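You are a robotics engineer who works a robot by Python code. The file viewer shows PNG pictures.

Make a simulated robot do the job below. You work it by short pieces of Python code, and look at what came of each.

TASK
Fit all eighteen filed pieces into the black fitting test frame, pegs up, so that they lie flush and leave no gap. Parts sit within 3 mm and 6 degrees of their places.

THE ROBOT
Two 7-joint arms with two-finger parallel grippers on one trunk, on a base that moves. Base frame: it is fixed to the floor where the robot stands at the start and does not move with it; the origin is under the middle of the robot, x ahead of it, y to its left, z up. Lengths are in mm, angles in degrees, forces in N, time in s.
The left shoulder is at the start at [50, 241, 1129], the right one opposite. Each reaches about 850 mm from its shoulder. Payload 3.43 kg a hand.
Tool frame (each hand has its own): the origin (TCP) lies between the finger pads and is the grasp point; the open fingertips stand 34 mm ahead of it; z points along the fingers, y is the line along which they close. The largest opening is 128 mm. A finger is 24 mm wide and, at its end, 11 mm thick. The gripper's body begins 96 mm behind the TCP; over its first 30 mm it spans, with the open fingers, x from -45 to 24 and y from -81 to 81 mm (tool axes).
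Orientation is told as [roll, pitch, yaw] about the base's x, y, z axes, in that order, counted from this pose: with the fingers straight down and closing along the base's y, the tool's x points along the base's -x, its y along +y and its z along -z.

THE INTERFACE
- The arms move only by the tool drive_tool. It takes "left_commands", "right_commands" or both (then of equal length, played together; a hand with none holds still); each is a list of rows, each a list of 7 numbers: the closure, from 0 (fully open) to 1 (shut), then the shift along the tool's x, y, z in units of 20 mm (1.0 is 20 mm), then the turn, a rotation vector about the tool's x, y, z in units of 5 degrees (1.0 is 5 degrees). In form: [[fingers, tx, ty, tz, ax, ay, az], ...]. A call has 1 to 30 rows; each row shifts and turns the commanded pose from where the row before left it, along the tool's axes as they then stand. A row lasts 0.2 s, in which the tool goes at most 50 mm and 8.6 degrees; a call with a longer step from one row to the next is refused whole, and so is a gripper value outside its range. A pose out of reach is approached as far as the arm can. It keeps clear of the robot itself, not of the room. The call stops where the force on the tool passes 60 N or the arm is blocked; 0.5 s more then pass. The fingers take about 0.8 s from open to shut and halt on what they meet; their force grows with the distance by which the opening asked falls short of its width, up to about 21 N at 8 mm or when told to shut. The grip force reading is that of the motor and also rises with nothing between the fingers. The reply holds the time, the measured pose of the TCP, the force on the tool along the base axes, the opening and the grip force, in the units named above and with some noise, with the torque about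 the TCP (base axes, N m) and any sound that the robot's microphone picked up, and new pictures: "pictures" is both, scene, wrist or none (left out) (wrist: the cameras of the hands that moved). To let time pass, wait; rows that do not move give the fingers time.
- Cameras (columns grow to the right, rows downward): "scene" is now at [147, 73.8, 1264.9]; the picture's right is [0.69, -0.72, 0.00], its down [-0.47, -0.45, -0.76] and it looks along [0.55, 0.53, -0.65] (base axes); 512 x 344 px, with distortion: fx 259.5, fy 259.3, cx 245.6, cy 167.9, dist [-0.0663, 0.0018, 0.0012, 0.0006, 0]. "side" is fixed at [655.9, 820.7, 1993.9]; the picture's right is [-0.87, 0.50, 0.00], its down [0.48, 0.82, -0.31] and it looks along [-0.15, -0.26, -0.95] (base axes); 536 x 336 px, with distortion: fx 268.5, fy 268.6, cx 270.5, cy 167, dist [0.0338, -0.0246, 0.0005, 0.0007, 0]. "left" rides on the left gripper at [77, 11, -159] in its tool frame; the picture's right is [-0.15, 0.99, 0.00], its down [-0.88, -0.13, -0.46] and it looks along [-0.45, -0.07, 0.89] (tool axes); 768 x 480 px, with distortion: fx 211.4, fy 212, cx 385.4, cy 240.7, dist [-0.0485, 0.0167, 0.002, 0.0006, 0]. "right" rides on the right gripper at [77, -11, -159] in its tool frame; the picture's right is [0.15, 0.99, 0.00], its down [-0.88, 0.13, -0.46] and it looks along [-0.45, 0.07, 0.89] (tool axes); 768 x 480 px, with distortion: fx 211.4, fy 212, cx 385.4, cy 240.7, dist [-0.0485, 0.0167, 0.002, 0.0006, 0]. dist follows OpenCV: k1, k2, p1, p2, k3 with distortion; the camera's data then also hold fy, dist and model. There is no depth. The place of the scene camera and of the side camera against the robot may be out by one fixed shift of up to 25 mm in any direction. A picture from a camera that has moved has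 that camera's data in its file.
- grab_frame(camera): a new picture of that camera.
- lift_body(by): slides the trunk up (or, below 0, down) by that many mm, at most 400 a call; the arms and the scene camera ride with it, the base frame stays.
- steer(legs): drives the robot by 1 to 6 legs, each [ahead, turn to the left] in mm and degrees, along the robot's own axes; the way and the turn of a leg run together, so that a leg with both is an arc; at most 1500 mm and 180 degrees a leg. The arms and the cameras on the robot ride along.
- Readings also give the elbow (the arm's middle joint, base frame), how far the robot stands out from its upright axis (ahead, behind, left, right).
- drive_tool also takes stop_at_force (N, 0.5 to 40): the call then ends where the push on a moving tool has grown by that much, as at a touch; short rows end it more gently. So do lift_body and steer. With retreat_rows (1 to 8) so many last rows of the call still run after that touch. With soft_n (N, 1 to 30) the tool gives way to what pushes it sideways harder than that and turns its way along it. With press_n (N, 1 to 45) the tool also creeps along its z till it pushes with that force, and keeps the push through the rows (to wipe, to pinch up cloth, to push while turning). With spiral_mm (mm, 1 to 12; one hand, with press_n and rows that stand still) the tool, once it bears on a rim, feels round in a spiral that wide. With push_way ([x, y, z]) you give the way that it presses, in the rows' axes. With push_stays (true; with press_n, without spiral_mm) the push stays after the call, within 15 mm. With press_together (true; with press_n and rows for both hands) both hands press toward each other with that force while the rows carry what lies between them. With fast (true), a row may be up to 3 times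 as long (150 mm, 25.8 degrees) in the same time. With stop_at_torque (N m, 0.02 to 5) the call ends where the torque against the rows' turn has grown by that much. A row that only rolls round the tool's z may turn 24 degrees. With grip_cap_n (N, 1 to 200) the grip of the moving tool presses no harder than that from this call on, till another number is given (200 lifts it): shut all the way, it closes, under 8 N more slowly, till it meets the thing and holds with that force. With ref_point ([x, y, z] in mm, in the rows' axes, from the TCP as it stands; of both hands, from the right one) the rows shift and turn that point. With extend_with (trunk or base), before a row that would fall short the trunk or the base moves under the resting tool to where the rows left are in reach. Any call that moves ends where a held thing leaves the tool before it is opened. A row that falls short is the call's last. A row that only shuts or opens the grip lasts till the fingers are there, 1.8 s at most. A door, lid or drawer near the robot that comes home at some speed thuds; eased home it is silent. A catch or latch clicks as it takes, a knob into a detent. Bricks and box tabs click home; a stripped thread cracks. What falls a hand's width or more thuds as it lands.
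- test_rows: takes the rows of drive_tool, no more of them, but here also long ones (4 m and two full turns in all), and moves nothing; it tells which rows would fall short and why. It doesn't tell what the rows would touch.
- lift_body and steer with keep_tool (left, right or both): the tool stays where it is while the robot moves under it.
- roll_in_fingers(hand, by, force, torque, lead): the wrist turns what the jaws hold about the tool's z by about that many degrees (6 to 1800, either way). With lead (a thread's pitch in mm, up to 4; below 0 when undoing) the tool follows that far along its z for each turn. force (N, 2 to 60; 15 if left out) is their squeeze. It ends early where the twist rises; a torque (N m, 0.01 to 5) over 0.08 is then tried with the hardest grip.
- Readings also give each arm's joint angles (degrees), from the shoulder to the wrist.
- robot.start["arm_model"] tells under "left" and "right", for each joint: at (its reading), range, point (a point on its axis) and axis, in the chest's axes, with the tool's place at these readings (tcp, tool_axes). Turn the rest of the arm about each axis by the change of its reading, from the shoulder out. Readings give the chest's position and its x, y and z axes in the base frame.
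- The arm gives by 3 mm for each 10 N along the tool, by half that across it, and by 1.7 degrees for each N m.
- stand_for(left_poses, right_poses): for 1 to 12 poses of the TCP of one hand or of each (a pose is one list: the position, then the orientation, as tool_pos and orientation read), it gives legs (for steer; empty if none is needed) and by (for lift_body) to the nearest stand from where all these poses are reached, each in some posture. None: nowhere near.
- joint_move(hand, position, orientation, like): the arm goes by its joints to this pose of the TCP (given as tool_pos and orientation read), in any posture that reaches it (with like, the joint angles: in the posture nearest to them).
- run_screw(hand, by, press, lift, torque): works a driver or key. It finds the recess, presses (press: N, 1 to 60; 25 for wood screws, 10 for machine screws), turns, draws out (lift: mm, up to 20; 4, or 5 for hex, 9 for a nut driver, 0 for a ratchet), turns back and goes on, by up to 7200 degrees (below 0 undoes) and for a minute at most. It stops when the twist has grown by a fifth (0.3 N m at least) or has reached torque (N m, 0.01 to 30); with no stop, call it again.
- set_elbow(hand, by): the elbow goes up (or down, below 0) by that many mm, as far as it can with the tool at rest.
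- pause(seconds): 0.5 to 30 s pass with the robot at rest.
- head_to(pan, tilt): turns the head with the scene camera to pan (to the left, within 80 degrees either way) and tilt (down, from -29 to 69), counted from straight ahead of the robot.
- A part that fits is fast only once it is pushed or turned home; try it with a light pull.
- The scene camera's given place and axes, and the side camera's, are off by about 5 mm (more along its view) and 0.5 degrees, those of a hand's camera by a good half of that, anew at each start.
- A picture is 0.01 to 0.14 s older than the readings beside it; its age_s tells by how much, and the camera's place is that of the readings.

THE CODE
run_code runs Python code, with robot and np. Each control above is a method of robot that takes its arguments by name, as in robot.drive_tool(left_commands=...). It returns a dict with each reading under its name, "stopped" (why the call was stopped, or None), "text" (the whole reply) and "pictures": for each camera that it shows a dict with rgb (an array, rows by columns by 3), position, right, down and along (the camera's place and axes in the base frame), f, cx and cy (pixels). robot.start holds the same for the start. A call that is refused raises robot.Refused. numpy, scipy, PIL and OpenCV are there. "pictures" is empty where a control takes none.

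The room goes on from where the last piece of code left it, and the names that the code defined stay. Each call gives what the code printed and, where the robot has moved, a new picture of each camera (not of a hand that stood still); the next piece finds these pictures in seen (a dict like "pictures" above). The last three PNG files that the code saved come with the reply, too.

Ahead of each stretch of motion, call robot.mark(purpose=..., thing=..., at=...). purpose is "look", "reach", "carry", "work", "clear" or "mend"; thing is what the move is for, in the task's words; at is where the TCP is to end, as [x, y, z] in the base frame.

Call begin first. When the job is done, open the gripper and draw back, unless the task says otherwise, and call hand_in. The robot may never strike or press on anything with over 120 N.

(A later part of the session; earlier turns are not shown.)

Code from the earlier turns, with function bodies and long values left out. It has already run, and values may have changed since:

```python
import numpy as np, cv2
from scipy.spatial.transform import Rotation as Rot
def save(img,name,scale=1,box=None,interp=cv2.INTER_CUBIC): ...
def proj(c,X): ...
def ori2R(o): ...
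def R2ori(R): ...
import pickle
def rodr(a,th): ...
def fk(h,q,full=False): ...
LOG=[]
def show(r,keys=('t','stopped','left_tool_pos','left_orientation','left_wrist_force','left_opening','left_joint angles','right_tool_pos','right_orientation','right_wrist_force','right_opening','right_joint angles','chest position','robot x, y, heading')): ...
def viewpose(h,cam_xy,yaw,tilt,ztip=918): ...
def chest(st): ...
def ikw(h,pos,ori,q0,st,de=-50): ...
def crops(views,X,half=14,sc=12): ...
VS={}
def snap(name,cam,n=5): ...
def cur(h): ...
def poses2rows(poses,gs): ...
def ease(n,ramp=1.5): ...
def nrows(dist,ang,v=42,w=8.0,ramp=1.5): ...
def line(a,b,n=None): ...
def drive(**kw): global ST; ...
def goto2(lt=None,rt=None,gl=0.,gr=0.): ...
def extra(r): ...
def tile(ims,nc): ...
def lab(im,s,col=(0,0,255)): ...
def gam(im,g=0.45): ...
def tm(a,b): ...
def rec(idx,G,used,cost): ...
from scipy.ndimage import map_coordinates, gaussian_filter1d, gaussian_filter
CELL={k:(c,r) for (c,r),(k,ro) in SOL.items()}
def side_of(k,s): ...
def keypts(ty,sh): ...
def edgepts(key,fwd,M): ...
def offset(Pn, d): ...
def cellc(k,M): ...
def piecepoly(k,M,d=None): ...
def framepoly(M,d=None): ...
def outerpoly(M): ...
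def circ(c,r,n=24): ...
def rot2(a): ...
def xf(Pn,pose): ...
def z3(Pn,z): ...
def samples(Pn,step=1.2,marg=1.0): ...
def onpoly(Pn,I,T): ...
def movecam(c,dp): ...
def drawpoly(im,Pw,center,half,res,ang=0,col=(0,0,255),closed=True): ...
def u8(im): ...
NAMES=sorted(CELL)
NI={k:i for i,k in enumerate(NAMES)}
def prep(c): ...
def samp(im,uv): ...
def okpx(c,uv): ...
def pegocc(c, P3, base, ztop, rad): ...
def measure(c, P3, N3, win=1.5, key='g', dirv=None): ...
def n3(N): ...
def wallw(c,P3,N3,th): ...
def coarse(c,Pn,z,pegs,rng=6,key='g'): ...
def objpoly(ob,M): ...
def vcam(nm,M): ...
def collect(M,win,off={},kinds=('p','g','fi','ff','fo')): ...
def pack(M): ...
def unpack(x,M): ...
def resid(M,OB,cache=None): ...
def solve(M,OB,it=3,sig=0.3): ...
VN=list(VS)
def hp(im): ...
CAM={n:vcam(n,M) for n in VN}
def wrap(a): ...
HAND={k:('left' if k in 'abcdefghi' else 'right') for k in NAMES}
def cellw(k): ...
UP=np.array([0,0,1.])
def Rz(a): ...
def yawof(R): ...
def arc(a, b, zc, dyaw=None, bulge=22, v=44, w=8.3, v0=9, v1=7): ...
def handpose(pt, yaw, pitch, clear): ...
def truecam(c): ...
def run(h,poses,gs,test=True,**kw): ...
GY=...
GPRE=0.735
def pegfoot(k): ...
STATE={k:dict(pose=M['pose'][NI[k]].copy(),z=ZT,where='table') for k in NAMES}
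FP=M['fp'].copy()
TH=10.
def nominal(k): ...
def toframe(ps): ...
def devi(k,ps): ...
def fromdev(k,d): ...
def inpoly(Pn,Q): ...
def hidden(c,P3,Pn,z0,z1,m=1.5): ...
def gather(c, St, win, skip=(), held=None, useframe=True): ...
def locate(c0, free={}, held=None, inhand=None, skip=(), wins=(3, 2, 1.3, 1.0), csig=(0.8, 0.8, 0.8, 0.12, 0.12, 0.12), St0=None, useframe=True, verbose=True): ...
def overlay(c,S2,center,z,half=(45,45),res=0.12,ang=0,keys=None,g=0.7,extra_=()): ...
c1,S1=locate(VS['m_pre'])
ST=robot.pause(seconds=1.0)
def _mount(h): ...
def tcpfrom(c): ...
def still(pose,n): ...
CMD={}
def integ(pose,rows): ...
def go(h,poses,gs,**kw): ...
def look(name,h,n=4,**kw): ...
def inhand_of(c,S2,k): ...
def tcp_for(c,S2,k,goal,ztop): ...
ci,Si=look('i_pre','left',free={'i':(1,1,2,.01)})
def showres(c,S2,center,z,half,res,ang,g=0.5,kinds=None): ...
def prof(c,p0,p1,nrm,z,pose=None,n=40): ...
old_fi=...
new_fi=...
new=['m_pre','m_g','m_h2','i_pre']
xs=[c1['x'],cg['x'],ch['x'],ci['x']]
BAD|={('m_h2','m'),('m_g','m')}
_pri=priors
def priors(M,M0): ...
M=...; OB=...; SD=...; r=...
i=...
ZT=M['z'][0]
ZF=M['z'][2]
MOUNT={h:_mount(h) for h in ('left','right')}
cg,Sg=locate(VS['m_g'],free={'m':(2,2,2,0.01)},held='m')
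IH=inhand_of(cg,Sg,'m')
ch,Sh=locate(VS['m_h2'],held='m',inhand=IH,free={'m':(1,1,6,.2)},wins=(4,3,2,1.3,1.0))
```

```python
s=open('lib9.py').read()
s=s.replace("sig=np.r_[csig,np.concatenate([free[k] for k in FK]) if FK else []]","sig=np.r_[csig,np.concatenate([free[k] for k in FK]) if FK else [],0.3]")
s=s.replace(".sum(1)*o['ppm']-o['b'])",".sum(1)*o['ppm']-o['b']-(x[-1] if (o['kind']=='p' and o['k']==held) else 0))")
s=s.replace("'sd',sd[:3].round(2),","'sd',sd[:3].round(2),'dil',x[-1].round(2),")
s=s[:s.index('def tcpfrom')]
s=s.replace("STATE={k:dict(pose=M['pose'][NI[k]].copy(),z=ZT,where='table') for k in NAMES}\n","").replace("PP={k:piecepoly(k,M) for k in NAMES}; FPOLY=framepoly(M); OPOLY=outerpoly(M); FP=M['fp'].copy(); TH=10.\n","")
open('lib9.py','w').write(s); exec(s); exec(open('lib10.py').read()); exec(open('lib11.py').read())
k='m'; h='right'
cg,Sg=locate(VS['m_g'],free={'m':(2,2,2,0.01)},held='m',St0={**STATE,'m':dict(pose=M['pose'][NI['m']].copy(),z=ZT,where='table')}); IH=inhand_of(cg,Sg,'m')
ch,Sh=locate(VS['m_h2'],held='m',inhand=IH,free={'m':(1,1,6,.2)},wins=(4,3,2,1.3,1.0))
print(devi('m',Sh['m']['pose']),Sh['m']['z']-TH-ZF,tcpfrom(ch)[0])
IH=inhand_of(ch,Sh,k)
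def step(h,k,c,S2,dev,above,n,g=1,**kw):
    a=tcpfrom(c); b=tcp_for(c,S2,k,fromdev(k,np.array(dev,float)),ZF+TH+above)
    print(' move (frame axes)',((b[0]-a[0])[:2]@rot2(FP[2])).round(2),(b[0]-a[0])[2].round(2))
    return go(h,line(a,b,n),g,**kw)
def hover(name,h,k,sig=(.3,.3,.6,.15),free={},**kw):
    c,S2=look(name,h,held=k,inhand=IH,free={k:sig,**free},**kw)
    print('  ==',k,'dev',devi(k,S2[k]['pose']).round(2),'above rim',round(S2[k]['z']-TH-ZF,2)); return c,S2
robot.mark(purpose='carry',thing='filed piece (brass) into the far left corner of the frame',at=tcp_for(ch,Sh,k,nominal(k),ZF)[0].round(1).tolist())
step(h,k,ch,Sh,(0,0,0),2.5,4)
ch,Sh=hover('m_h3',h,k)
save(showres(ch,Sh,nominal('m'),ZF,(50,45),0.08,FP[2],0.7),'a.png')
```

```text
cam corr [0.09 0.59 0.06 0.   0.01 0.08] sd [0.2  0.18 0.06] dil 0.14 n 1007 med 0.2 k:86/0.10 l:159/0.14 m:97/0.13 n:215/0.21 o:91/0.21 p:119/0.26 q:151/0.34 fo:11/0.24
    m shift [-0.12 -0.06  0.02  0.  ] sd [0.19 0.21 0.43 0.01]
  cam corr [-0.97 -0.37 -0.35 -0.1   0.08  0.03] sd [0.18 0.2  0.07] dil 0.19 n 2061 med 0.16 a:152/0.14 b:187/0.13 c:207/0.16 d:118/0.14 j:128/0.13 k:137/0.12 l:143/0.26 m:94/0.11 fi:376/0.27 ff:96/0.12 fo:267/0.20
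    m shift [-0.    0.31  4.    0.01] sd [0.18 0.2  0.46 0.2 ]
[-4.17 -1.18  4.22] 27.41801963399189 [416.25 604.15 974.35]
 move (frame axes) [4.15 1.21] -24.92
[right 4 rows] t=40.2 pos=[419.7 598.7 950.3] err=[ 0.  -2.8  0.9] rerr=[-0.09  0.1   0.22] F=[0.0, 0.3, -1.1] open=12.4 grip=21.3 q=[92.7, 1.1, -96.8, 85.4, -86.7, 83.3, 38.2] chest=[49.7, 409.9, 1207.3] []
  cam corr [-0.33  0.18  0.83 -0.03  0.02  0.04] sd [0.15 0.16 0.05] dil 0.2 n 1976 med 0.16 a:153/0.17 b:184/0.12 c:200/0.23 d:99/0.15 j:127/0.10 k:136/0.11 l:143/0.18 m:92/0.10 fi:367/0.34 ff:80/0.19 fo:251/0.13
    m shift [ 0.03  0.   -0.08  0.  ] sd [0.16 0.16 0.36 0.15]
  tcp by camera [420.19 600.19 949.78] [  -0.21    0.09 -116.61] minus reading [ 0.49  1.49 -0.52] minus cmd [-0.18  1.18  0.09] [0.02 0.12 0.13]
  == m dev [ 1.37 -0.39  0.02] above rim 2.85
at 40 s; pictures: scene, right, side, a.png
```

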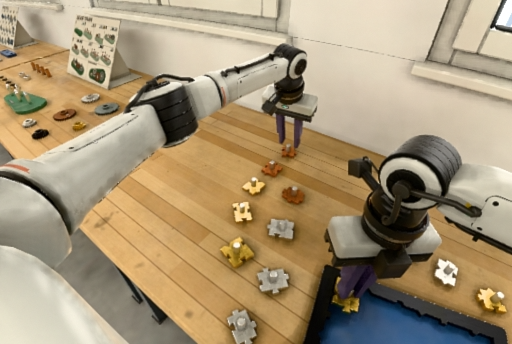

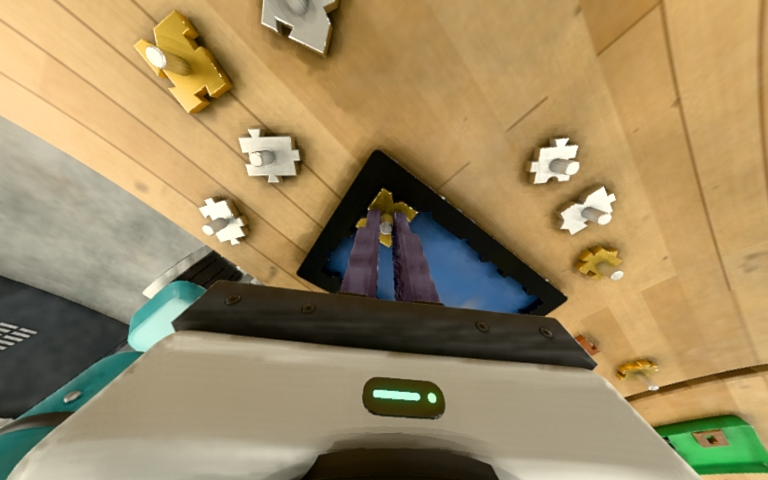

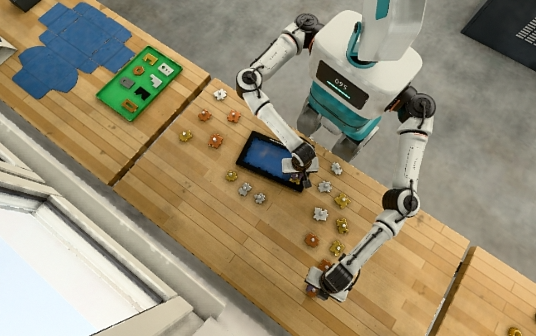

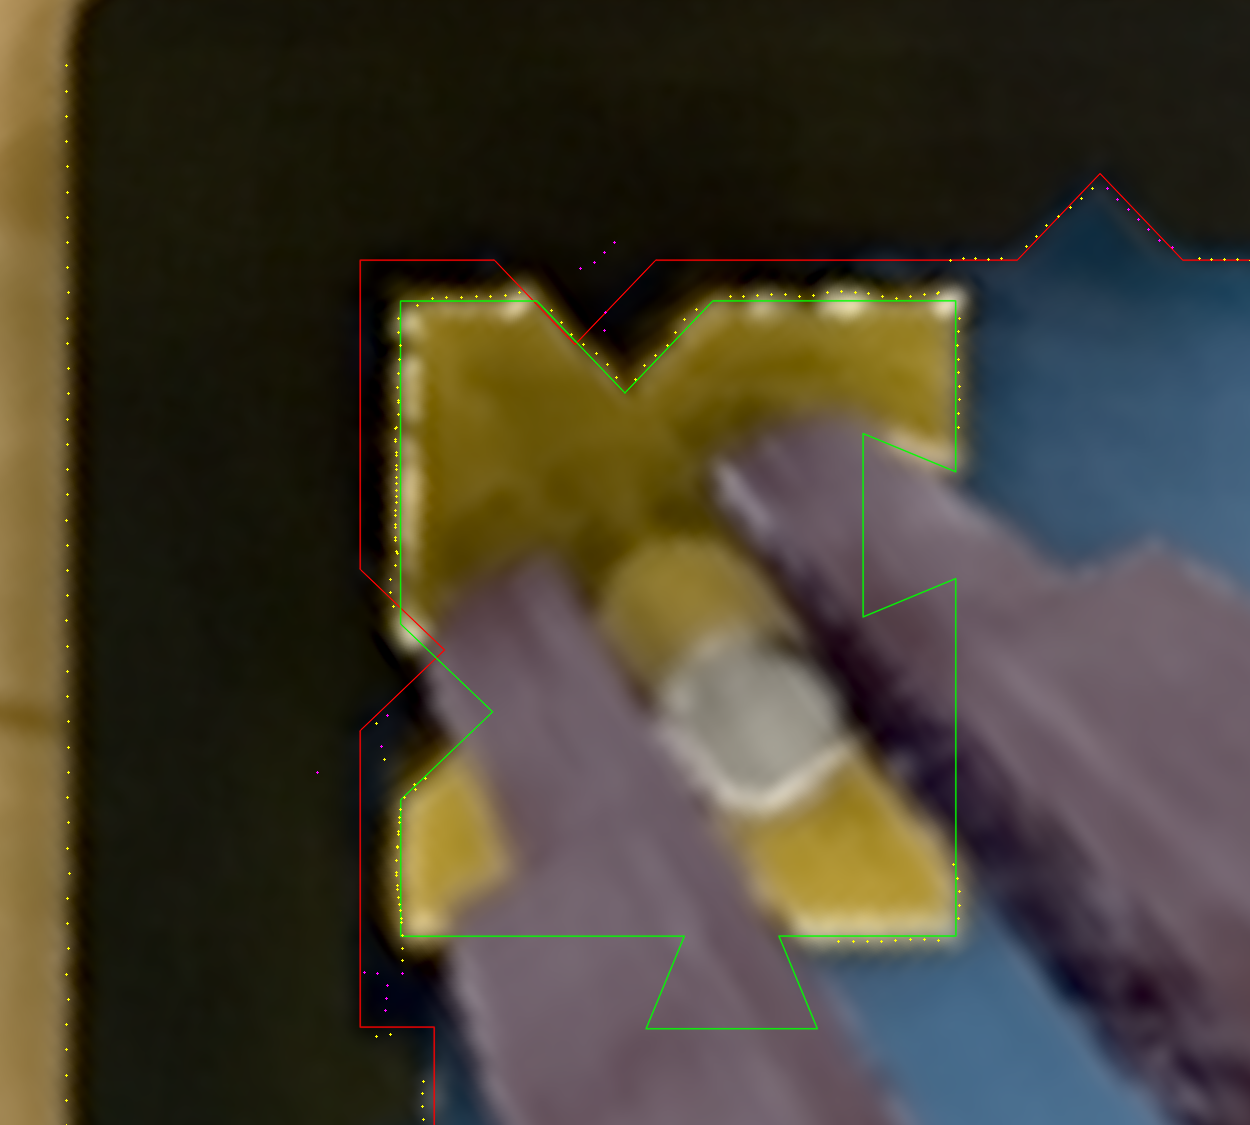

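```python
step(h,k,ch,Sh,(0.15,-0.15,0),1.0,2)
ch,Sh=hover('m_h4',h,k)
```

```text
move (frame axes) [-1.22  0.24] -1.85
[right 2 rows] t=40.8 pos=[421.2 602.2 949.3] err=[1.5 0.9 1.4] rerr=[-0.08  0.03  0.14] F=[0.3, -0.7, -1.9] open=12.4 grip=20.6 q=[92.5, 0.6, -96.8, 84.7, -86.8, 83.3, 37.9] chest=[49.7, 409.8, 1207.3] []
  cam corr [-1.14 -1.04  0.49 -0.07  0.01  0.06] sd [0.16 0.16 0.06] dil 0.2 n 1903 med 0.16 a:153/0.15 b:184/0.15 c:198/0.26 d:104/0.24 j:128/0.10 k:136/0.10 l:123/0.13 m:91/0.08 fi:323/0.27 ff:73/0.10 fo:246/0.12
    m shift [ 0.03 -0.01 -0.1   0.01] sd [0.16 0.16 0.36 0.15]
  tcp by camera [420.45 601.99 948.5 ] [  -0.21    0.11 -116.58] minus reading [-0.75 -0.21 -0.8 ] minus cmd [0.65 1.56 0.64] [0.03 0.08 0.16]
  == m dev [0.08 0.9  0.03] above rim 1.58
at 41 s; pictures: scene, side
```

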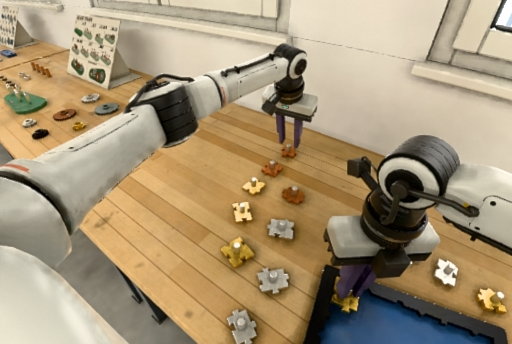

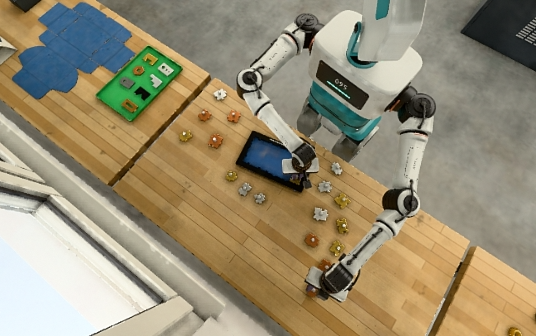

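```python
def insert(h,k,c,S2,lat,extra_down=1.0,stop=3.0,dang=0.):
    a=tcpfrom(c); ab=S2[k]['z']-TH-ZF; d=np.r_[rot2(FP[2])@np.array(lat,float),0]
    R1=Rz(dang)@a[1]; pc=np.r_[S2[k]['pose'][:2],0]; d=d+(Rz(dang)@(a[0]-pc)+pc-a[0])
    zs=[]; z=ab
    first=max(0.3,ab-1.2); z-=first; zs.append(z)
    while z>-2.5: z-=1.0; zs.append(z)
    end=-TH-extra_down
    while z-2.2>end+1.5: z-=2.2; zs.append(z)
    while z-1.0>end: z-=1.0; zs.append(z)
    zs.append(end)
    path=[a]+[(a[0]+d+UP*(zz-ab),R1) for zz in zs]
    return go(h,path,1,stop_at_force=stop)
insert(h,k,ch,Sh,(0.05,-0.5)); print(ST['text'].split('\n')[-1],ST['right_ft_torque'])
ch,Sh=hover('m_h5',h,k)
save(showres(ch,Sh,nominal('m'),ZF,(50,45),0.08,FP[2],0.7),'a.png')
```

```text
STOPPED stopped in row 10 (right hand): the force on the tool changed by as much as was asked; the commanded pose now lies on the row's line, as far along as the tool got
[right 10 rows] t=43.2 pos=[420.  598.4 939.2] err=[-0.1 -3.3  3.3] rerr=[-0.1   0.04  0.18] F=[-0.1, -0.6, -1.9] open=12.4 grip=21.3 q=[91.6, 0.7, -97.6, 85.1, -87.7, 82.3, 38.3] chest=[49.7, 409.7, 1207.2] ["stopped in row 10 (right hand): the force on the tool changed by as much as was asked; the commanded pose now lies on the row's line, as far along as the tool got"]
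stopped in row 10 (right hand): the force on the tool changed by as much as was asked; the commanded pose now lies on the row's line, as far along as the tool got [-0.01, -0.04, -0.01]
  cam corr [-0.94  0.22 -0.06 -0.08 -0.04  0.05] sd [0.15 0.17 0.05] dil 0.18 n 1801 med 0.2 a:153/0.14 b:183/0.21 c:187/0.27 d:89/0.34 j:127/0.13 k:136/0.12 l:87/0.22 m:93/0.15 fi:319/0.26 ff:65/0.15 fo:228/0.17
    m shift [-0.01 -0.08 -0.1   0.01] sd [0.17 0.17 0.37 0.15]
  tcp by camera [419.22 600.92 938.01] [  -0.18    0.15 -116.56] minus reading [-0.78  2.52 -1.19] minus cmd [-0.39  0.44  2.56] [0.05 0.02 0.14]
  == m dev [ 0.24 -0.78  0.06] above rim -8.91
at 43 s; pictures: scene, right, side, a.png
```

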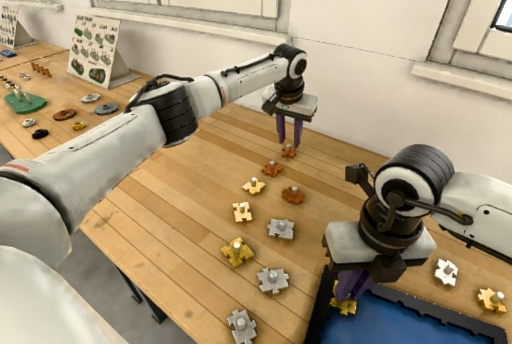

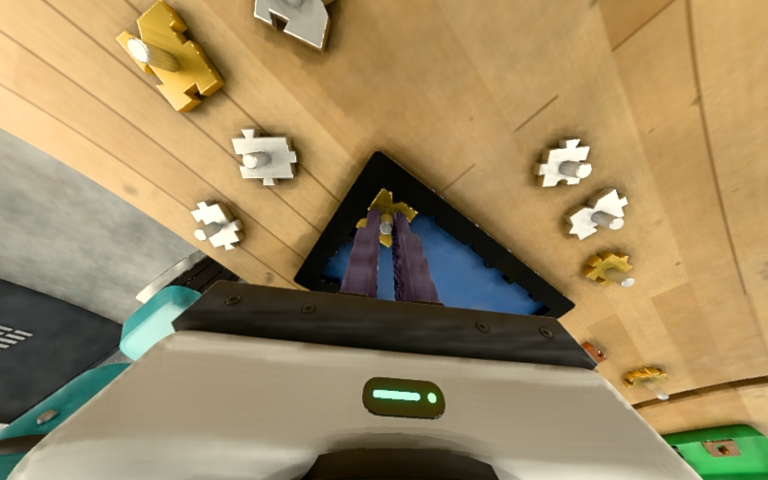

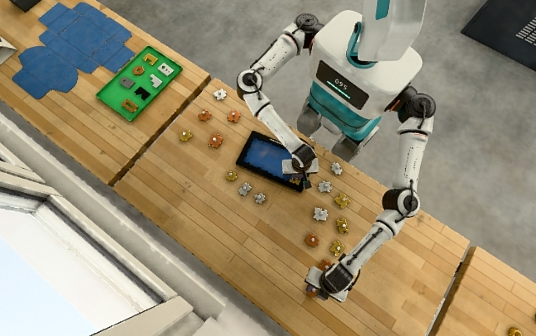

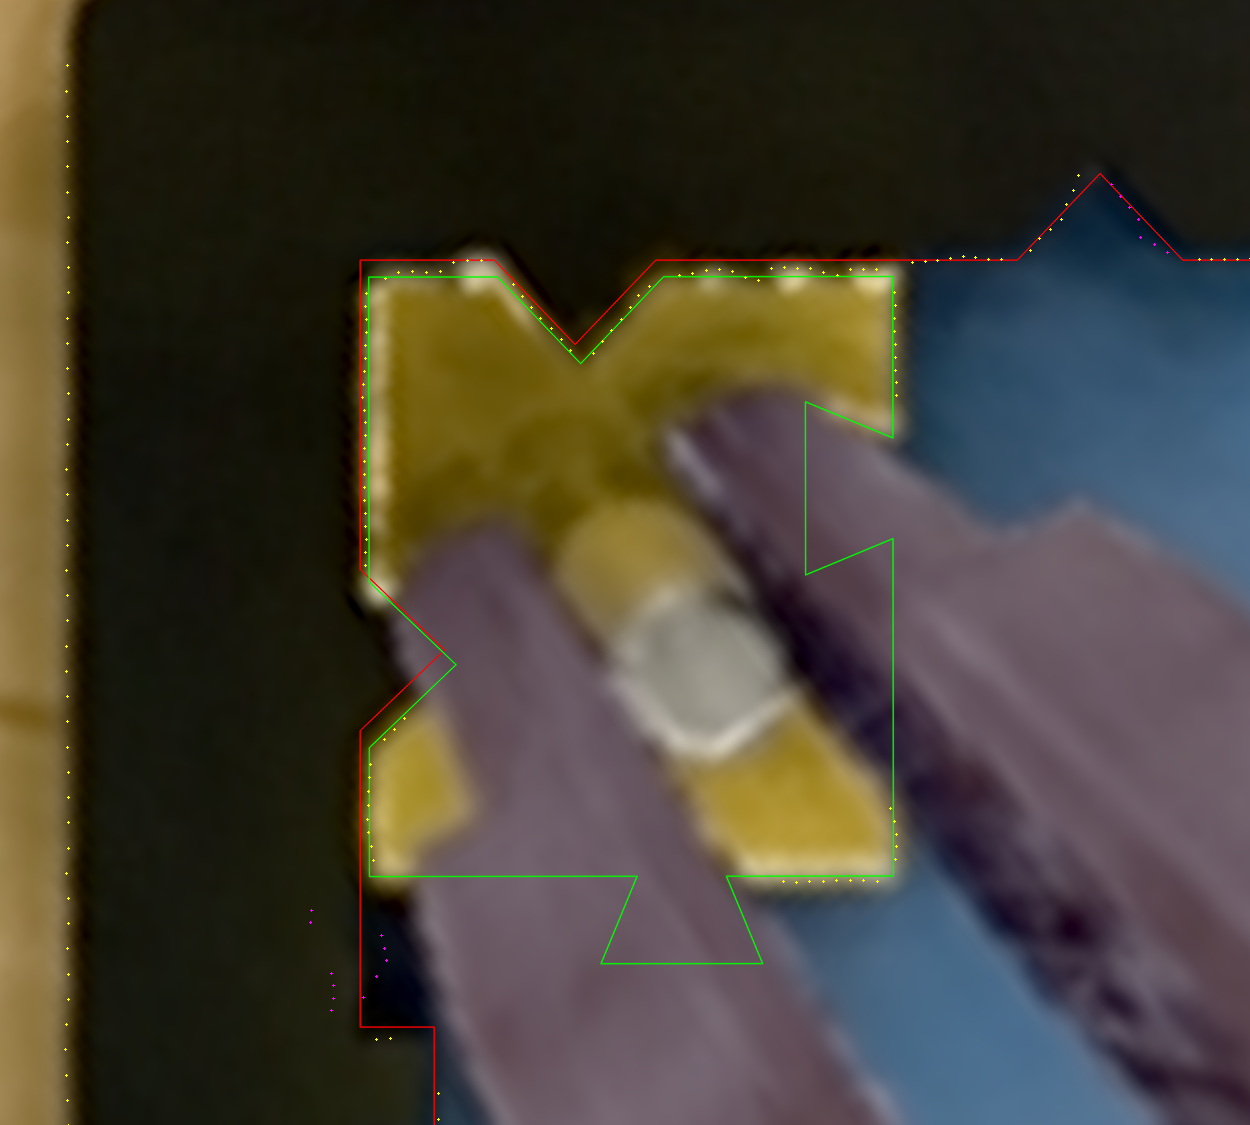

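```python
def jac(h,q,st=None,pt=None):
    st=st or ST; ch_,Rc=chest(st); T,RT,pts,axs=fk(h,np.array(q,float),True); T=T+RT[:,2]*40 if pt is None else pt
    Jv=np.array([Rc@np.cross(a,T-p) for a,p in zip(axs,pts)]).T*np.pi/180; Jw=Rc@axs.T
    return np.vstack([Jv,Jw])
for i in range(7,len(LOG)):
    a,b=LOG[i-1],LOG[i]
    if b.get('hand')!='right' or 'seen' not in b: 
        print(i,b.get('hand'),b['right_joint angles']); continue
    q0,q1=np.array(a['right_joint angles']),np.array(b['right_joint angles'])
    p0=(np.array(a['right_tool_pos']),ori2R(a['right_orientation'])); p1=integ(p0,b['rows'])
    dx=np.r_[p1[0]+p1[1][:,2]*40-p0[0]-p0[1][:,2]*40,np.degrees(Rot.from_matrix(p1[1]@p0[1].T).as_rotvec())]
    if np.linalg.norm(dx[:3])>60: continue
    J=jac('right',(q0+q1)/2,b); dq=np.linalg.pinv(J)@dx; nv=np.linalg.svd(J)[2][-1]
    print(i,'dx',dx,'\n  dq cmd',dq,'\n  dq read',q1-q0,'\n  diff',q1-q0-dq,'null',nv)
print(jac('right',ST['right_joint angles']))
```

```text
7 right [88.6, 30.6, -93.4, 54.3, -88.5, 86.0, -109.1]
8 dx [  4.99  -2.81 -14.63   0.02  -0.04  -0.  ] 
  dq cmd [-1.43 -0.78 -0.22 -2.38 -0.26 -1.47 -1.57] 
  dq read [-1.4 -0.5 -0.2 -2.3 -0.3 -1.4 -1.7] 
  diff [ 0.03  0.28  0.02  0.08 -0.04  0.07 -0.13] null [-0.32  0.02  0.72 -0.   -0.55  0.28  0.01]
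10 None [94.9, 0.4, -94.7, 85.2, -84.7, 85.5, 34.4]
11 dx [  3.41  -2.63 -24.92  -0.    -0.    -4.22] 
  dq cmd [-2.16  0.38 -2.08  0.03 -2.   -2.26  3.91] 
  dq read [-2.2  0.7 -2.1  0.2 -2.  -2.2  3.8] 
  diff [-0.04  0.32 -0.02  0.17 -0.    0.06 -0.11] null [ 0.47 -0.05 -0.53  0.    0.51 -0.48 -0.04]
12 dx [-0.53  1.12 -1.85 -0.   -0.   -0.02] 
  dq cmd [-0.18 -0.24 -0.13 -0.23 -0.14 -0.15  0.05] 
  dq read [-0.2 -0.5  0.  -0.7 -0.1  0.  -0.3] 
  diff [-0.02 -0.26  0.13 -0.47  0.04  0.15 -0.35] null [-0.46  0.06  0.53 -0.   -0.51  0.48  0.03]
13 dx [ -0.38  -0.36 -12.58   0.     0.     0.  ] 
  dq cmd [-1.13 -0.08 -0.99 -0.06 -1.03 -1.1   0.11] 
  dq read [-0.9  0.1 -0.8  0.4 -0.9 -1.   0.4] 
  diff [0.23 0.18 0.19 0.46 0.13 0.1  0.29] null [ 0.46 -0.06 -0.53  0.    0.52 -0.48 -0.02]
[[ 5.12  7.03 -1.76 -5.78 -4.67  0.98  0.  ]
 [ 1.62 -4.21  5.26 -1.07 -0.97 -4.72 -0.  ]
 [ 6.29  0.15  5.51 -0.25  0.   -0.02 -0.  ]
 [ 0.3   0.03  0.96 -0.06 -0.2  -0.98 -0.  ]
 [-0.95  0.01  0.29  0.12  0.97 -0.2   0.  ]
 [ 0.   -1.    0.03  0.99 -0.13  0.   -1.  ]]
at 43 s; pictures: none, as the robot has not moved
```

```python
a=tcpfrom(ch); d=np.r_[rot2(FP[2])@np.array([-0.15,0.35]),-0.8]
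go(h,[a,(a[0]+d,a[1])]+[(a[0]+d,a[1])]*1,1); print(ST['right_ft_torque'])
ch,Sh=hover('m_h6',h,k)
save(showres(ch,Sh,nominal('m'),ZF,(50,45),0.08,FP[2],0.7),'a.png')
```

```text
[right 2 rows] t=43.6 pos=[420.  598.5 939. ] err=[ 0.6 -2.8  1.8] rerr=[-0.04  0.04  0.16] F=[0.5, 0.6, -1.5] open=12.4 grip=20.7 q=[91.6, 0.7, -97.7, 85.1, -87.7, 82.3, 38.3] chest=[49.6, 409.7, 1207.3] []
[-0.03, -0.03, 0.01]
  cam corr [-0.9   0.3  -0.06 -0.09 -0.04  0.04] sd [0.14 0.16 0.05] dil 0.17 n 1874 med 0.21 a:153/0.17 b:183/0.24 c:189/0.23 d:89/0.29 j:127/0.13 k:136/0.13 l:86/0.26 m:92/0.12 fi:397/0.35 ff:62/0.12 fo:228/0.14
    m shift [-0.02 -0.07 -0.13  0.01] sd [0.16 0.16 0.37 0.15]
  tcp by camera [419.2  601.08 937.86] [  -0.18    0.18 -116.56] minus reading [-0.8   2.58 -1.14] minus cmd [-0.21 -0.18  0.65] [ 0.03 -0.02 -0.  ]
  == m dev [ 0.09 -0.68  0.03] above rim -9.06
at 44 s; pictures: scene, side, a.png
```

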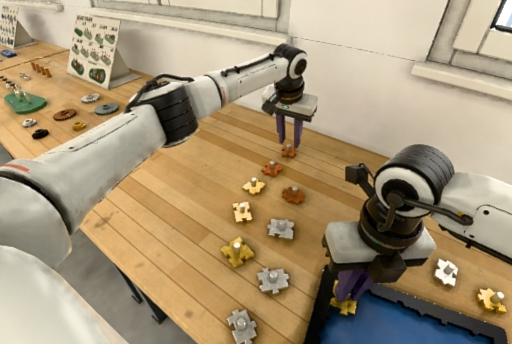

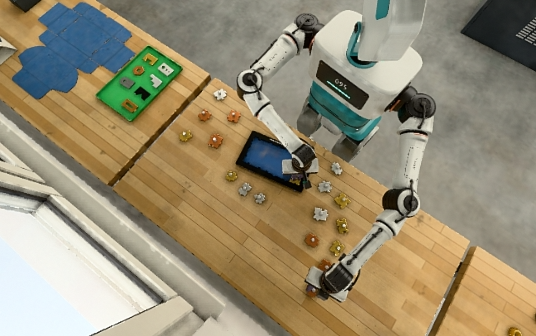

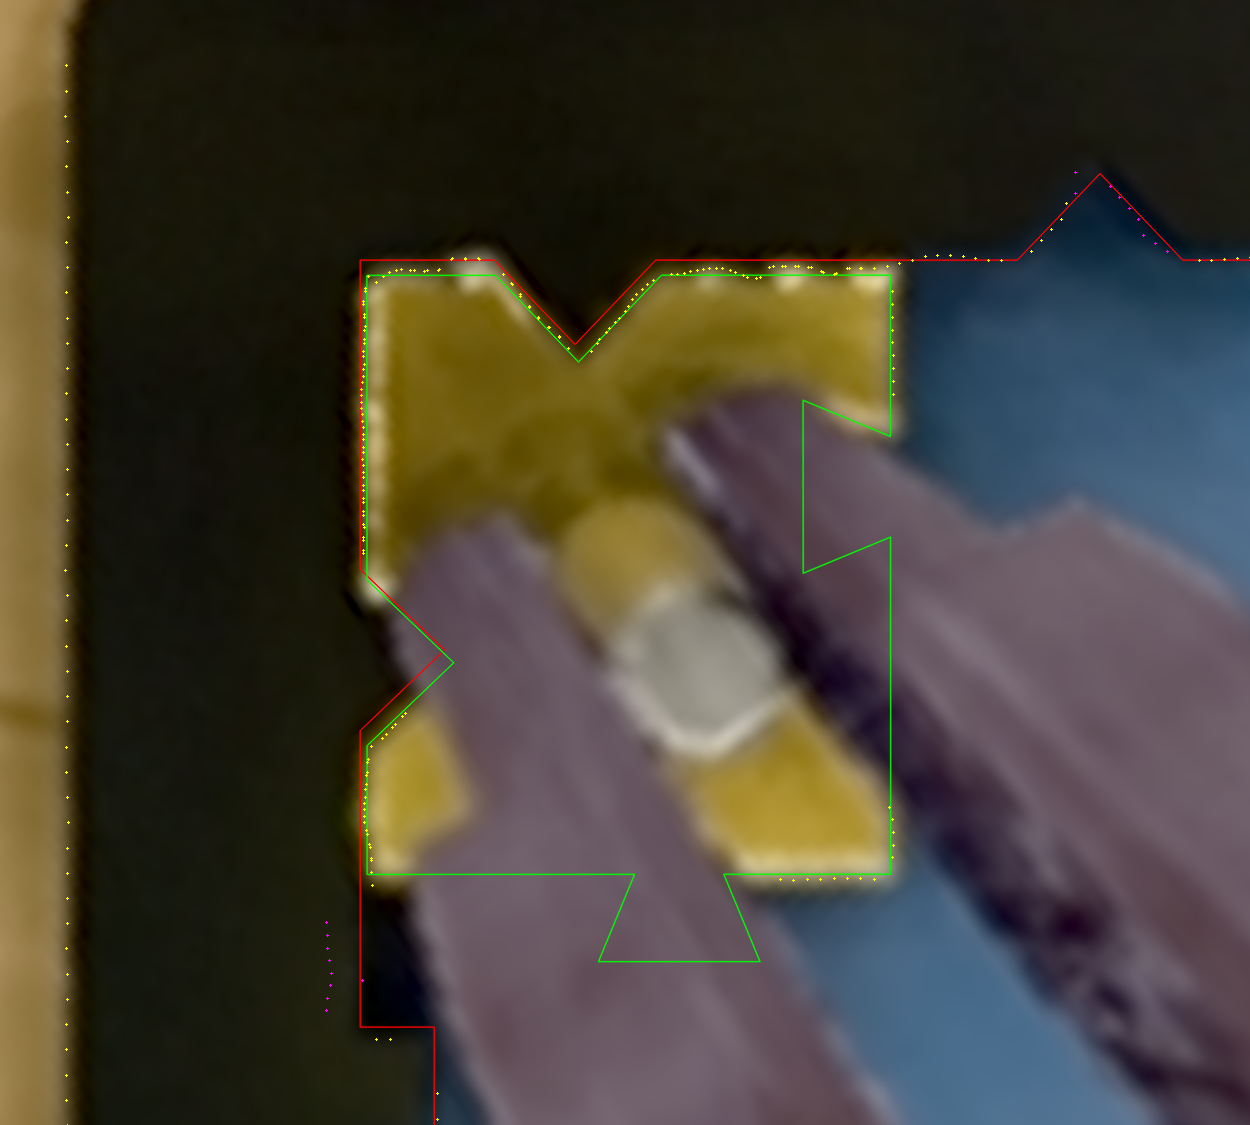

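```python
ST=robot.pause(seconds=0.6); show(ST,('t','right_tool_pos','right_orientation','right_joint angles','right_wrist_force','right_ft_torque','chest position'))
ch,Sh=hover('m_h7',h,k)
```

```text
t 44.2
right_tool_pos [420.0, 598.5, 939.0]
right_orientation [-0.2, 0.1, -116.4]
right_joint angles [91.6, 0.7, -97.7, 85.2, -87.7, 82.3, 38.3]
right_wrist_force [-0.5, 0.0, -0.9]
right_ft_torque [0.05, -0.03, 0.01]
chest position [49.7, 409.8, 1207.3]
  cam corr [-0.84  0.3  -0.06 -0.09 -0.04  0.04] sd [0.14 0.16 0.05] dil 0.18 n 1872 med 0.21 a:153/0.17 b:183/0.23 c:187/0.26 d:89/0.28 j:127/0.14 k:136/0.11 l:86/0.22 m:92/0.13 fi:397/0.34 ff:62/0.10 fo:228/0.14
    m shift [-0.01 -0.08 -0.1   0.01] sd [0.17 0.17 0.37 0.15]
  tcp by camera [419.2  601.05 937.87] [  -0.17    0.18 -116.54] minus reading [-0.8   2.55 -1.13] minus cmd [-0.16 -0.15  0.5 ] [ 0.01 -0.02  0.02]
  == m dev [ 0.13 -0.69  0.08] above rim -9.05
at 44 s; pictures: scene, side
```

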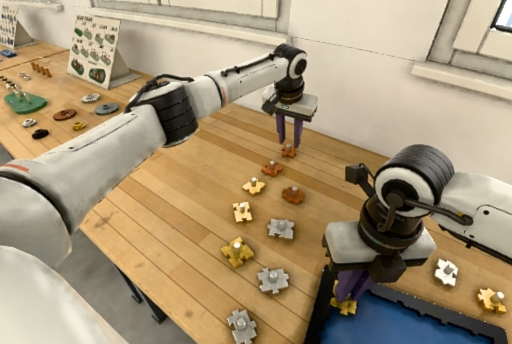

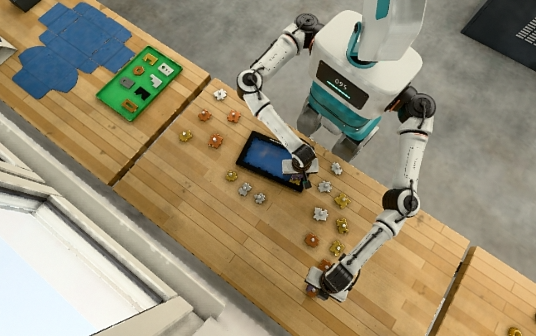

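```python
a=tcpfrom(ch); d=np.r_[rot2(FP[2])@np.array([-0.3,0.6]),-0.5]
go(h,[a,(a[0]+d,a[1])]+[(a[0]+d,a[1])]*2,1); print(ST['right_ft_torque'])
ch,Sh=hover('m_h8',h,k)
save(showres(ch,Sh,nominal('m'),ZF,(50,45),0.08,FP[2],0.7),'a.png')
```

```text
[right 3 rows] t=44.9 pos=[420.4 600.9 939. ] err=[ 0.9 -0.8  1.6] rerr=[-0.19  0.02  0.04] F=[0.7, -0.6, -0.7] open=12.4 grip=20.6 q=[91.6, 0.6, -97.7, 84.8, -87.7, 82.4, 38.2] chest=[49.7, 409.7, 1207.3] []
[-0.05, -0.03, -0.03]
  cam corr [-1.24 -0.47 -0.17 -0.03  0.03  0.05] sd [0.14 0.16 0.05] dil 0.18 n 1874 med 0.19 a:153/0.18 b:182/0.19 c:190/0.30 d:91/0.24 j:127/0.13 k:136/0.12 l:86/0.23 m:92/0.09 fi:395/0.28 ff:62/0.13 fo:228/0.14
    m shift [-0.   -0.09 -0.17  0.01] sd [0.16 0.16 0.37 0.15]
  tcp by camera [419.8  601.8  937.85] [  -0.11    0.12 -116.6 ] minus reading [-0.6   0.9  -1.15] minus cmd [0.18 0.03 0.85] [-0.07 -0.04 -0.05]
  == m dev [-0.06  0.22 -0.05] above rim -9.07
at 45 s; pictures: scene, side, a.png
```

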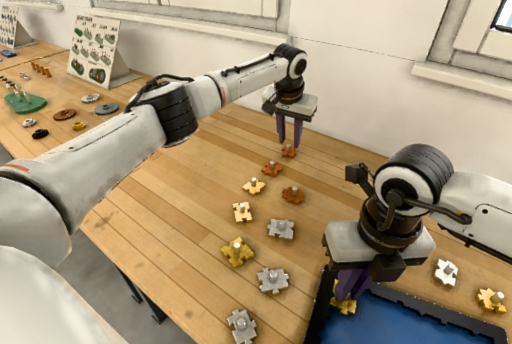

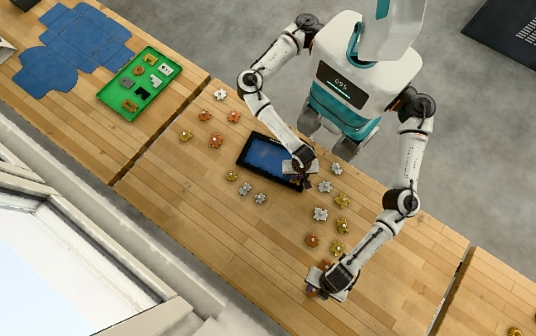

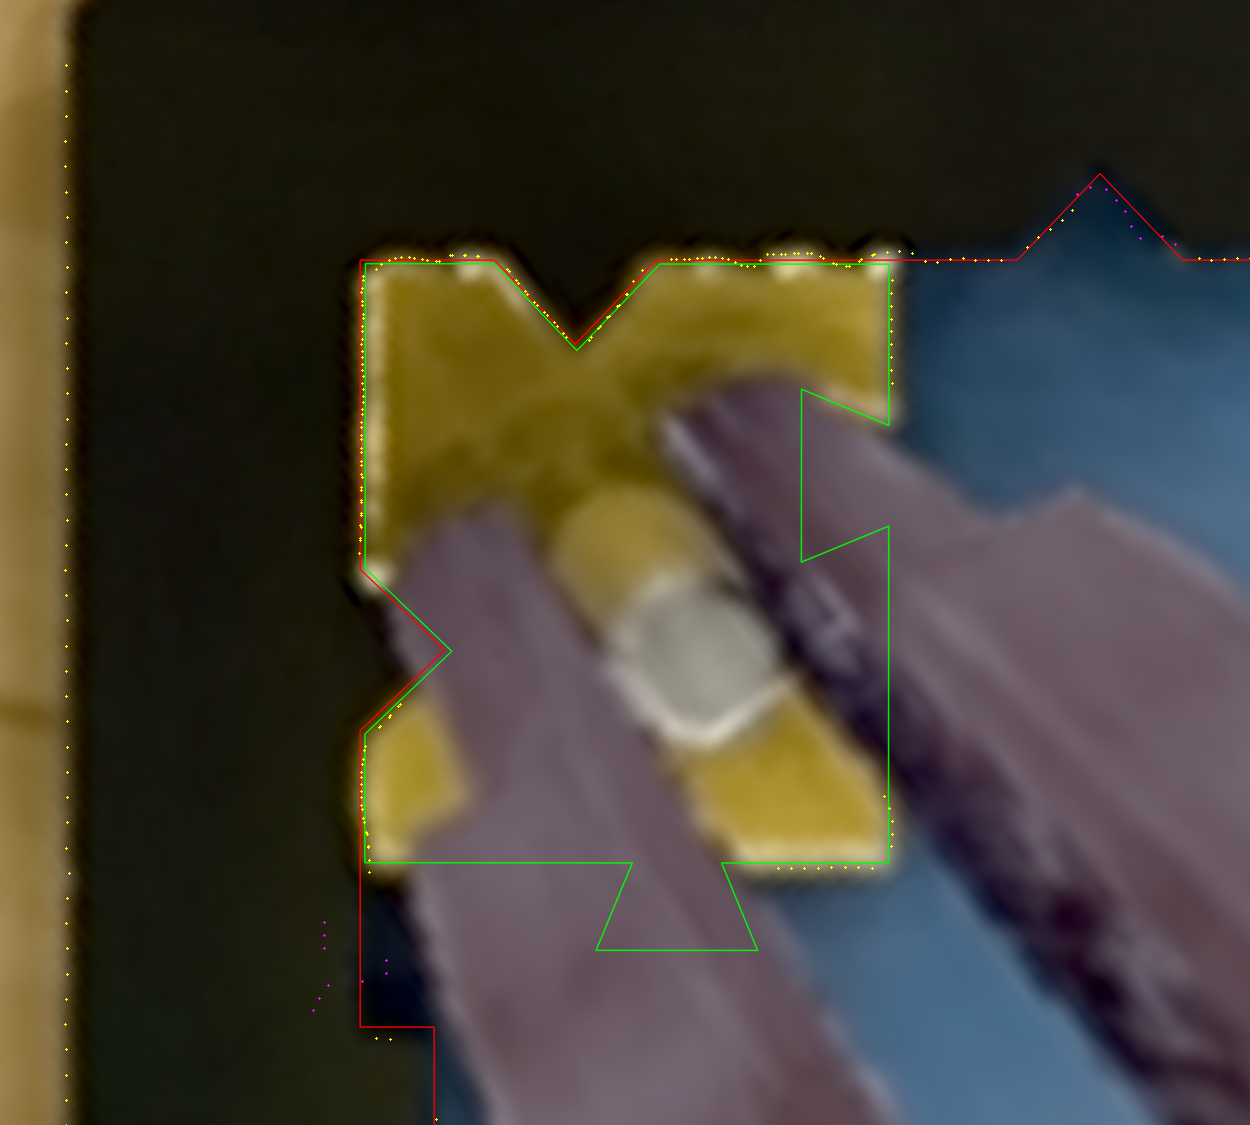

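```python
lib12=r'''
GREL=0.83
def other(h): return 'left' if h=='right' else 'right'
def apart(h,path,lim=250):
    o=np.array(ST[other(h)+'_tool_pos'])[:2]; d=min(np.linalg.norm(p[:2]-o) for p,R in path)
    assert d>lim,('hands too near',d); return d
def release(h,k,S2,nxt,tgt=None,dyaw=None):
    STATE[k]=dict(pose=S2[k]['pose'].copy(),z=ZT+8,where='frame')
    a=CMD[h]; b=tgt or handpose(pegfoot(nxt),*GY[nxt],22)
    path=arc(a,b,a[0][2]+27,dyaw=dyaw,bulge=14,v0=6); apart(h,path)
    n_up=next(i for i,(p,R) in enumerate(path) if p[2]>a[0][2]+22)
    robot.mark(purpose='clear',thing='filed piece, now in the frame',at=path[n_up][0].round(1).tolist())
    tx=robot.test_rows(**{h+'_commands':poses2rows(path,[GREL]*(len(path)-1))[:30]})['text']; assert 'every row' in tx,tx
    go(h,[a,a],GREL,test=False)
    robot.mark(purpose='reach' if nxt else 'clear',thing=NAME[nxt] if nxt else 'fitting test frame',at=(handpose(pegfoot(nxt),*GY[nxt],4) if nxt else b)[0].round(1).tolist())
    return go(h,path,[GREL if i<n_up else GPRE for i in range(len(path)-1)],test=False)
'''
open('lib12.py','w').write(lib12); exec(lib12)
COL={k:('steel' if k in 'abdjkr' else 'brass' if k in 'ceglmo' else 'copper') for k in NAMES}
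NAME={k:f"filed piece ({COL[k]}, column {CELL[k][0]+1}, {('far','middle','near')[CELL[k][1]]} row)" for k in NAMES}
def pegfoot(k): return np.r_[STATE[k]['pose'][:2],ZT]
release('right','m',Sh,'o')
co,So=look('o_pre','right',free={'o':(1,1,2,.01)})
```

```text
[right 1 rows] t=45.7 pos=[421.  599.5 937.4] err=[ 1.3 -2.3  0.2] rerr=[-0.16  0.02  0.06] F=[-1.3, 0.0, -0.7] open=21.3 grip=0.0 q=[91.5, 0.5, -97.8, 84.8, -87.8, 82.3, 38.2] chest=[49.6, 409.7, 1207.3] []
[right 17 rows] t=49.6 pos=[747.  182.2 947.9] err=[-1.6 -2.   0.6] rerr=[-0.13 -0.05 -0.2 ] F=[-0.2, 0.8, -0.5] open=34.4 grip=0.0 q=[89.4, 41.4, -95.1, 46.1, -86.7, 85.8, -44.5] chest=[49.4, 410.1, 1209.8] []
  cam corr [ 0.13  1.13 -0.44  0.05  0.01  0.03] sd [0.23 0.3  0.33] dil 0.0 n 805 med 0.25 n:215/0.13 o:123/0.30 p:175/0.40 q:84/0.27 fi:91/0.19 ff:24/0.42 fo:14/0.08
    o shift [ 0.12 -0.18 -0.34  0.  ] sd [0.24 0.24 0.44 0.01]
  tcp by camera [746.49 184.57 947.79] [   0.17    0.01 -113.26] minus reading [-0.51  2.37 -0.11] minus cmd [-2.08  0.33  0.5 ] [-0.06 -0.16 -0.26]
at 50 s; pictures: scene, right, side
```

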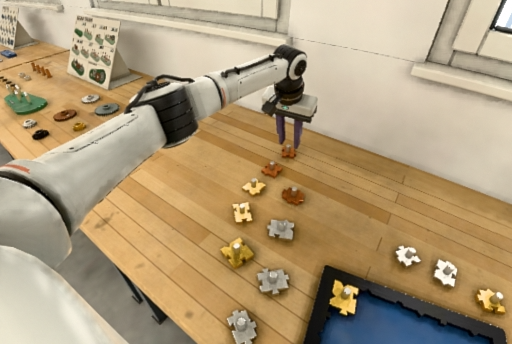

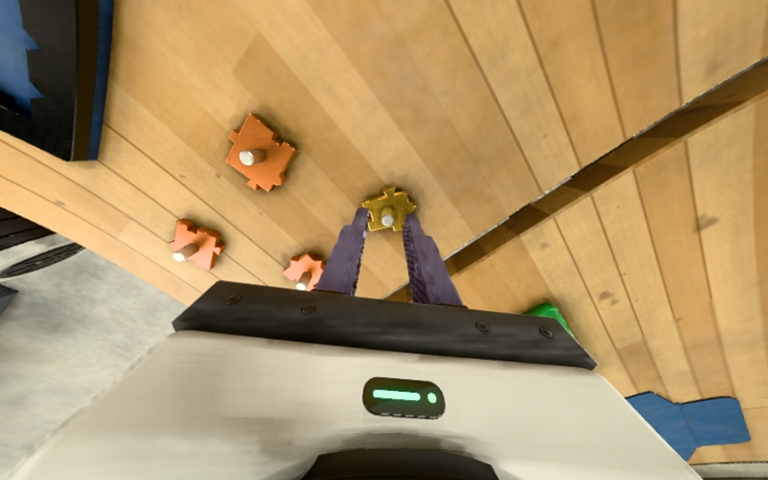

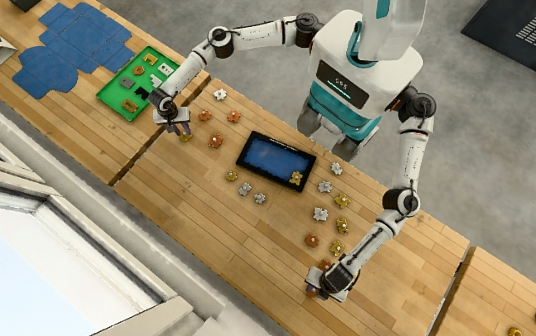

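```python
lib13=r'''
def grip(k,cpre,Spre):
    h=HAND[k]; STATE[k]['pose']=Spre[k]['pose'].copy()
    a=tcpfrom(cpre); tgt=handpose(pegfoot(k),R2ori(a[1])[2],GY[k][1],4); tgt=(tgt[0]+tgt[1]@GOFF[h],tgt[1])
    robot.mark(purpose='reach',thing=NAME[k],at=tgt[0].round(1).tolist())
    go(h,line(a,tgt,3)+[tgt]*2,[GPRE]*3+[1,1])
    c,S2=look(k+'_g',h,free={k:(2,2,4,0.01)},held=k)
    p,R=tcpfrom(c); print('  peg foot in tool axes',(R.T@(np.r_[S2[k]['pose'][:2],ZT]-p)).round(2))
    return c,S2
def approach_dir(h,pose,q0,r=3.5,hh=5.,verbose=True):
    q,e=ikw(h,pose[0],R2ori(pose[1]),q0,ST,(fk(h,np.array(ST[h+'_joint angles']),True)[2][3][2]-fk(h,np.array(ST[h+'_joint angles']),True)[2][5][2]))
    J=jac(h,q); Pi=np.linalg.pinv(J); dz=-Pi[:6,2]; L_=Pi[:6,:2]; best=None
    for an in range(0,360,5):
        u=np.array([np.cos(np.radians(an)),np.sin(np.radians(an))]); dq=hh*dz+r*L_@u; m=np.abs(dq)/(np.linalg.norm(L_,axis=1)*1.5)
        sc=np.exp(-m**2/2).sum()+0.3*((np.sign(dq)!=np.sign(dz))*np.clip(abs(dz)/0.03,0,1)).sum()
        if best is None or sc<best[0]: best=(sc,u,dq,m)
    if verbose: print('  approach',best[1].round(2),'frame axes',(best[1]@rot2(FP[2])).round(2),'q',q.round(),'dq',best[2].round(2),'margin',best[3].round(1),'dz',dz.round(3))
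    return best[1]
'''
open('lib13.py','w').write(lib13); exec(lib13)
GOFF={'left':np.zeros(3),'right':np.array([0,-0.7,0.])}
ci,Si=locate(VS['i_pre'],free={'i':(1,1,2,.01)})
CMD['left']=(0.5*CMD['left'][0]+0.5*tcpfrom(ci)[0],CMD['left'][1])
k='i'; h='left'
cg,Sg=grip(k,ci,Si)
save(showres(cg,Sg,Sg[k]['pose'],ZT,(45,45),0.09,0,0.8),'a.png')
tgt=tcp_for(cg,Sg,k,nominal(k),ZF+TH+6); print(tgt[0],R2ori(tgt[1])); u=approach_dir(h,tgt,[65,45,-60,100,70,-100,0])
```

```text
cam corr [-0.14 -0.56 -0.44 -0.04  0.03 -0.06] sd [0.35 0.36 0.28] dil 0.0 n 455 med 0.2 f:73/0.22 h:185/0.20 i:149/0.16
    i shift [0.12 0.02 0.23 0.  ] sd [0.26 0.24 0.52 0.01]
[left 5 rows] t=51.7 pos=[583.  999.  931.7] err=[1.6 1.2 0.4] rerr=[ 0.59 -0.22  0.22] F=[0.2, 0.2, 0.7] open=12.4 grip=21.3 q=[77.2, 32.1, -67.8, 39.5, 65.1, -75.0, 20.3] chest=[49.4, 410.0, 1209.8] []
  cam corr [-1.75  0.31 -0.07  0.02  0.12 -0.11] sd [0.33 0.33 0.26] dil 0.04 n 366 med 0.22 f:61/0.23 h:185/0.22 i:96/0.22
    i shift [-0.74  0.41  0.18 -0.  ] sd [0.35 0.4  1.   0.01]
  tcp by camera [581.44 998.7  931.65] [  0.37 -17.34  31.82] minus reading [-1.56 -0.3  -0.05] minus cmd [0.43 0.93 0.7 ] [0.4  0.15 0.02]
  peg foot in tool axes [ 6.22 -0.29 40.35]
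[384.76 582.46 955.33] [  0.37 -17.34 -75.95]
  approach [ 0.82 -0.57] frame axes [0.95 0.32] q [ 82.  40. -87. 119.  88. -74. -15.] dq [-0.47 -0.65 -0.4  -0.75 -0.66  0.43] margin [28.5  2.2 14.3  2.2  6.3 31.7] dz [-0.1  -0.   -0.08 -0.02 -0.14  0.09]
at 52 s; pictures: scene, left, side, a.png
```

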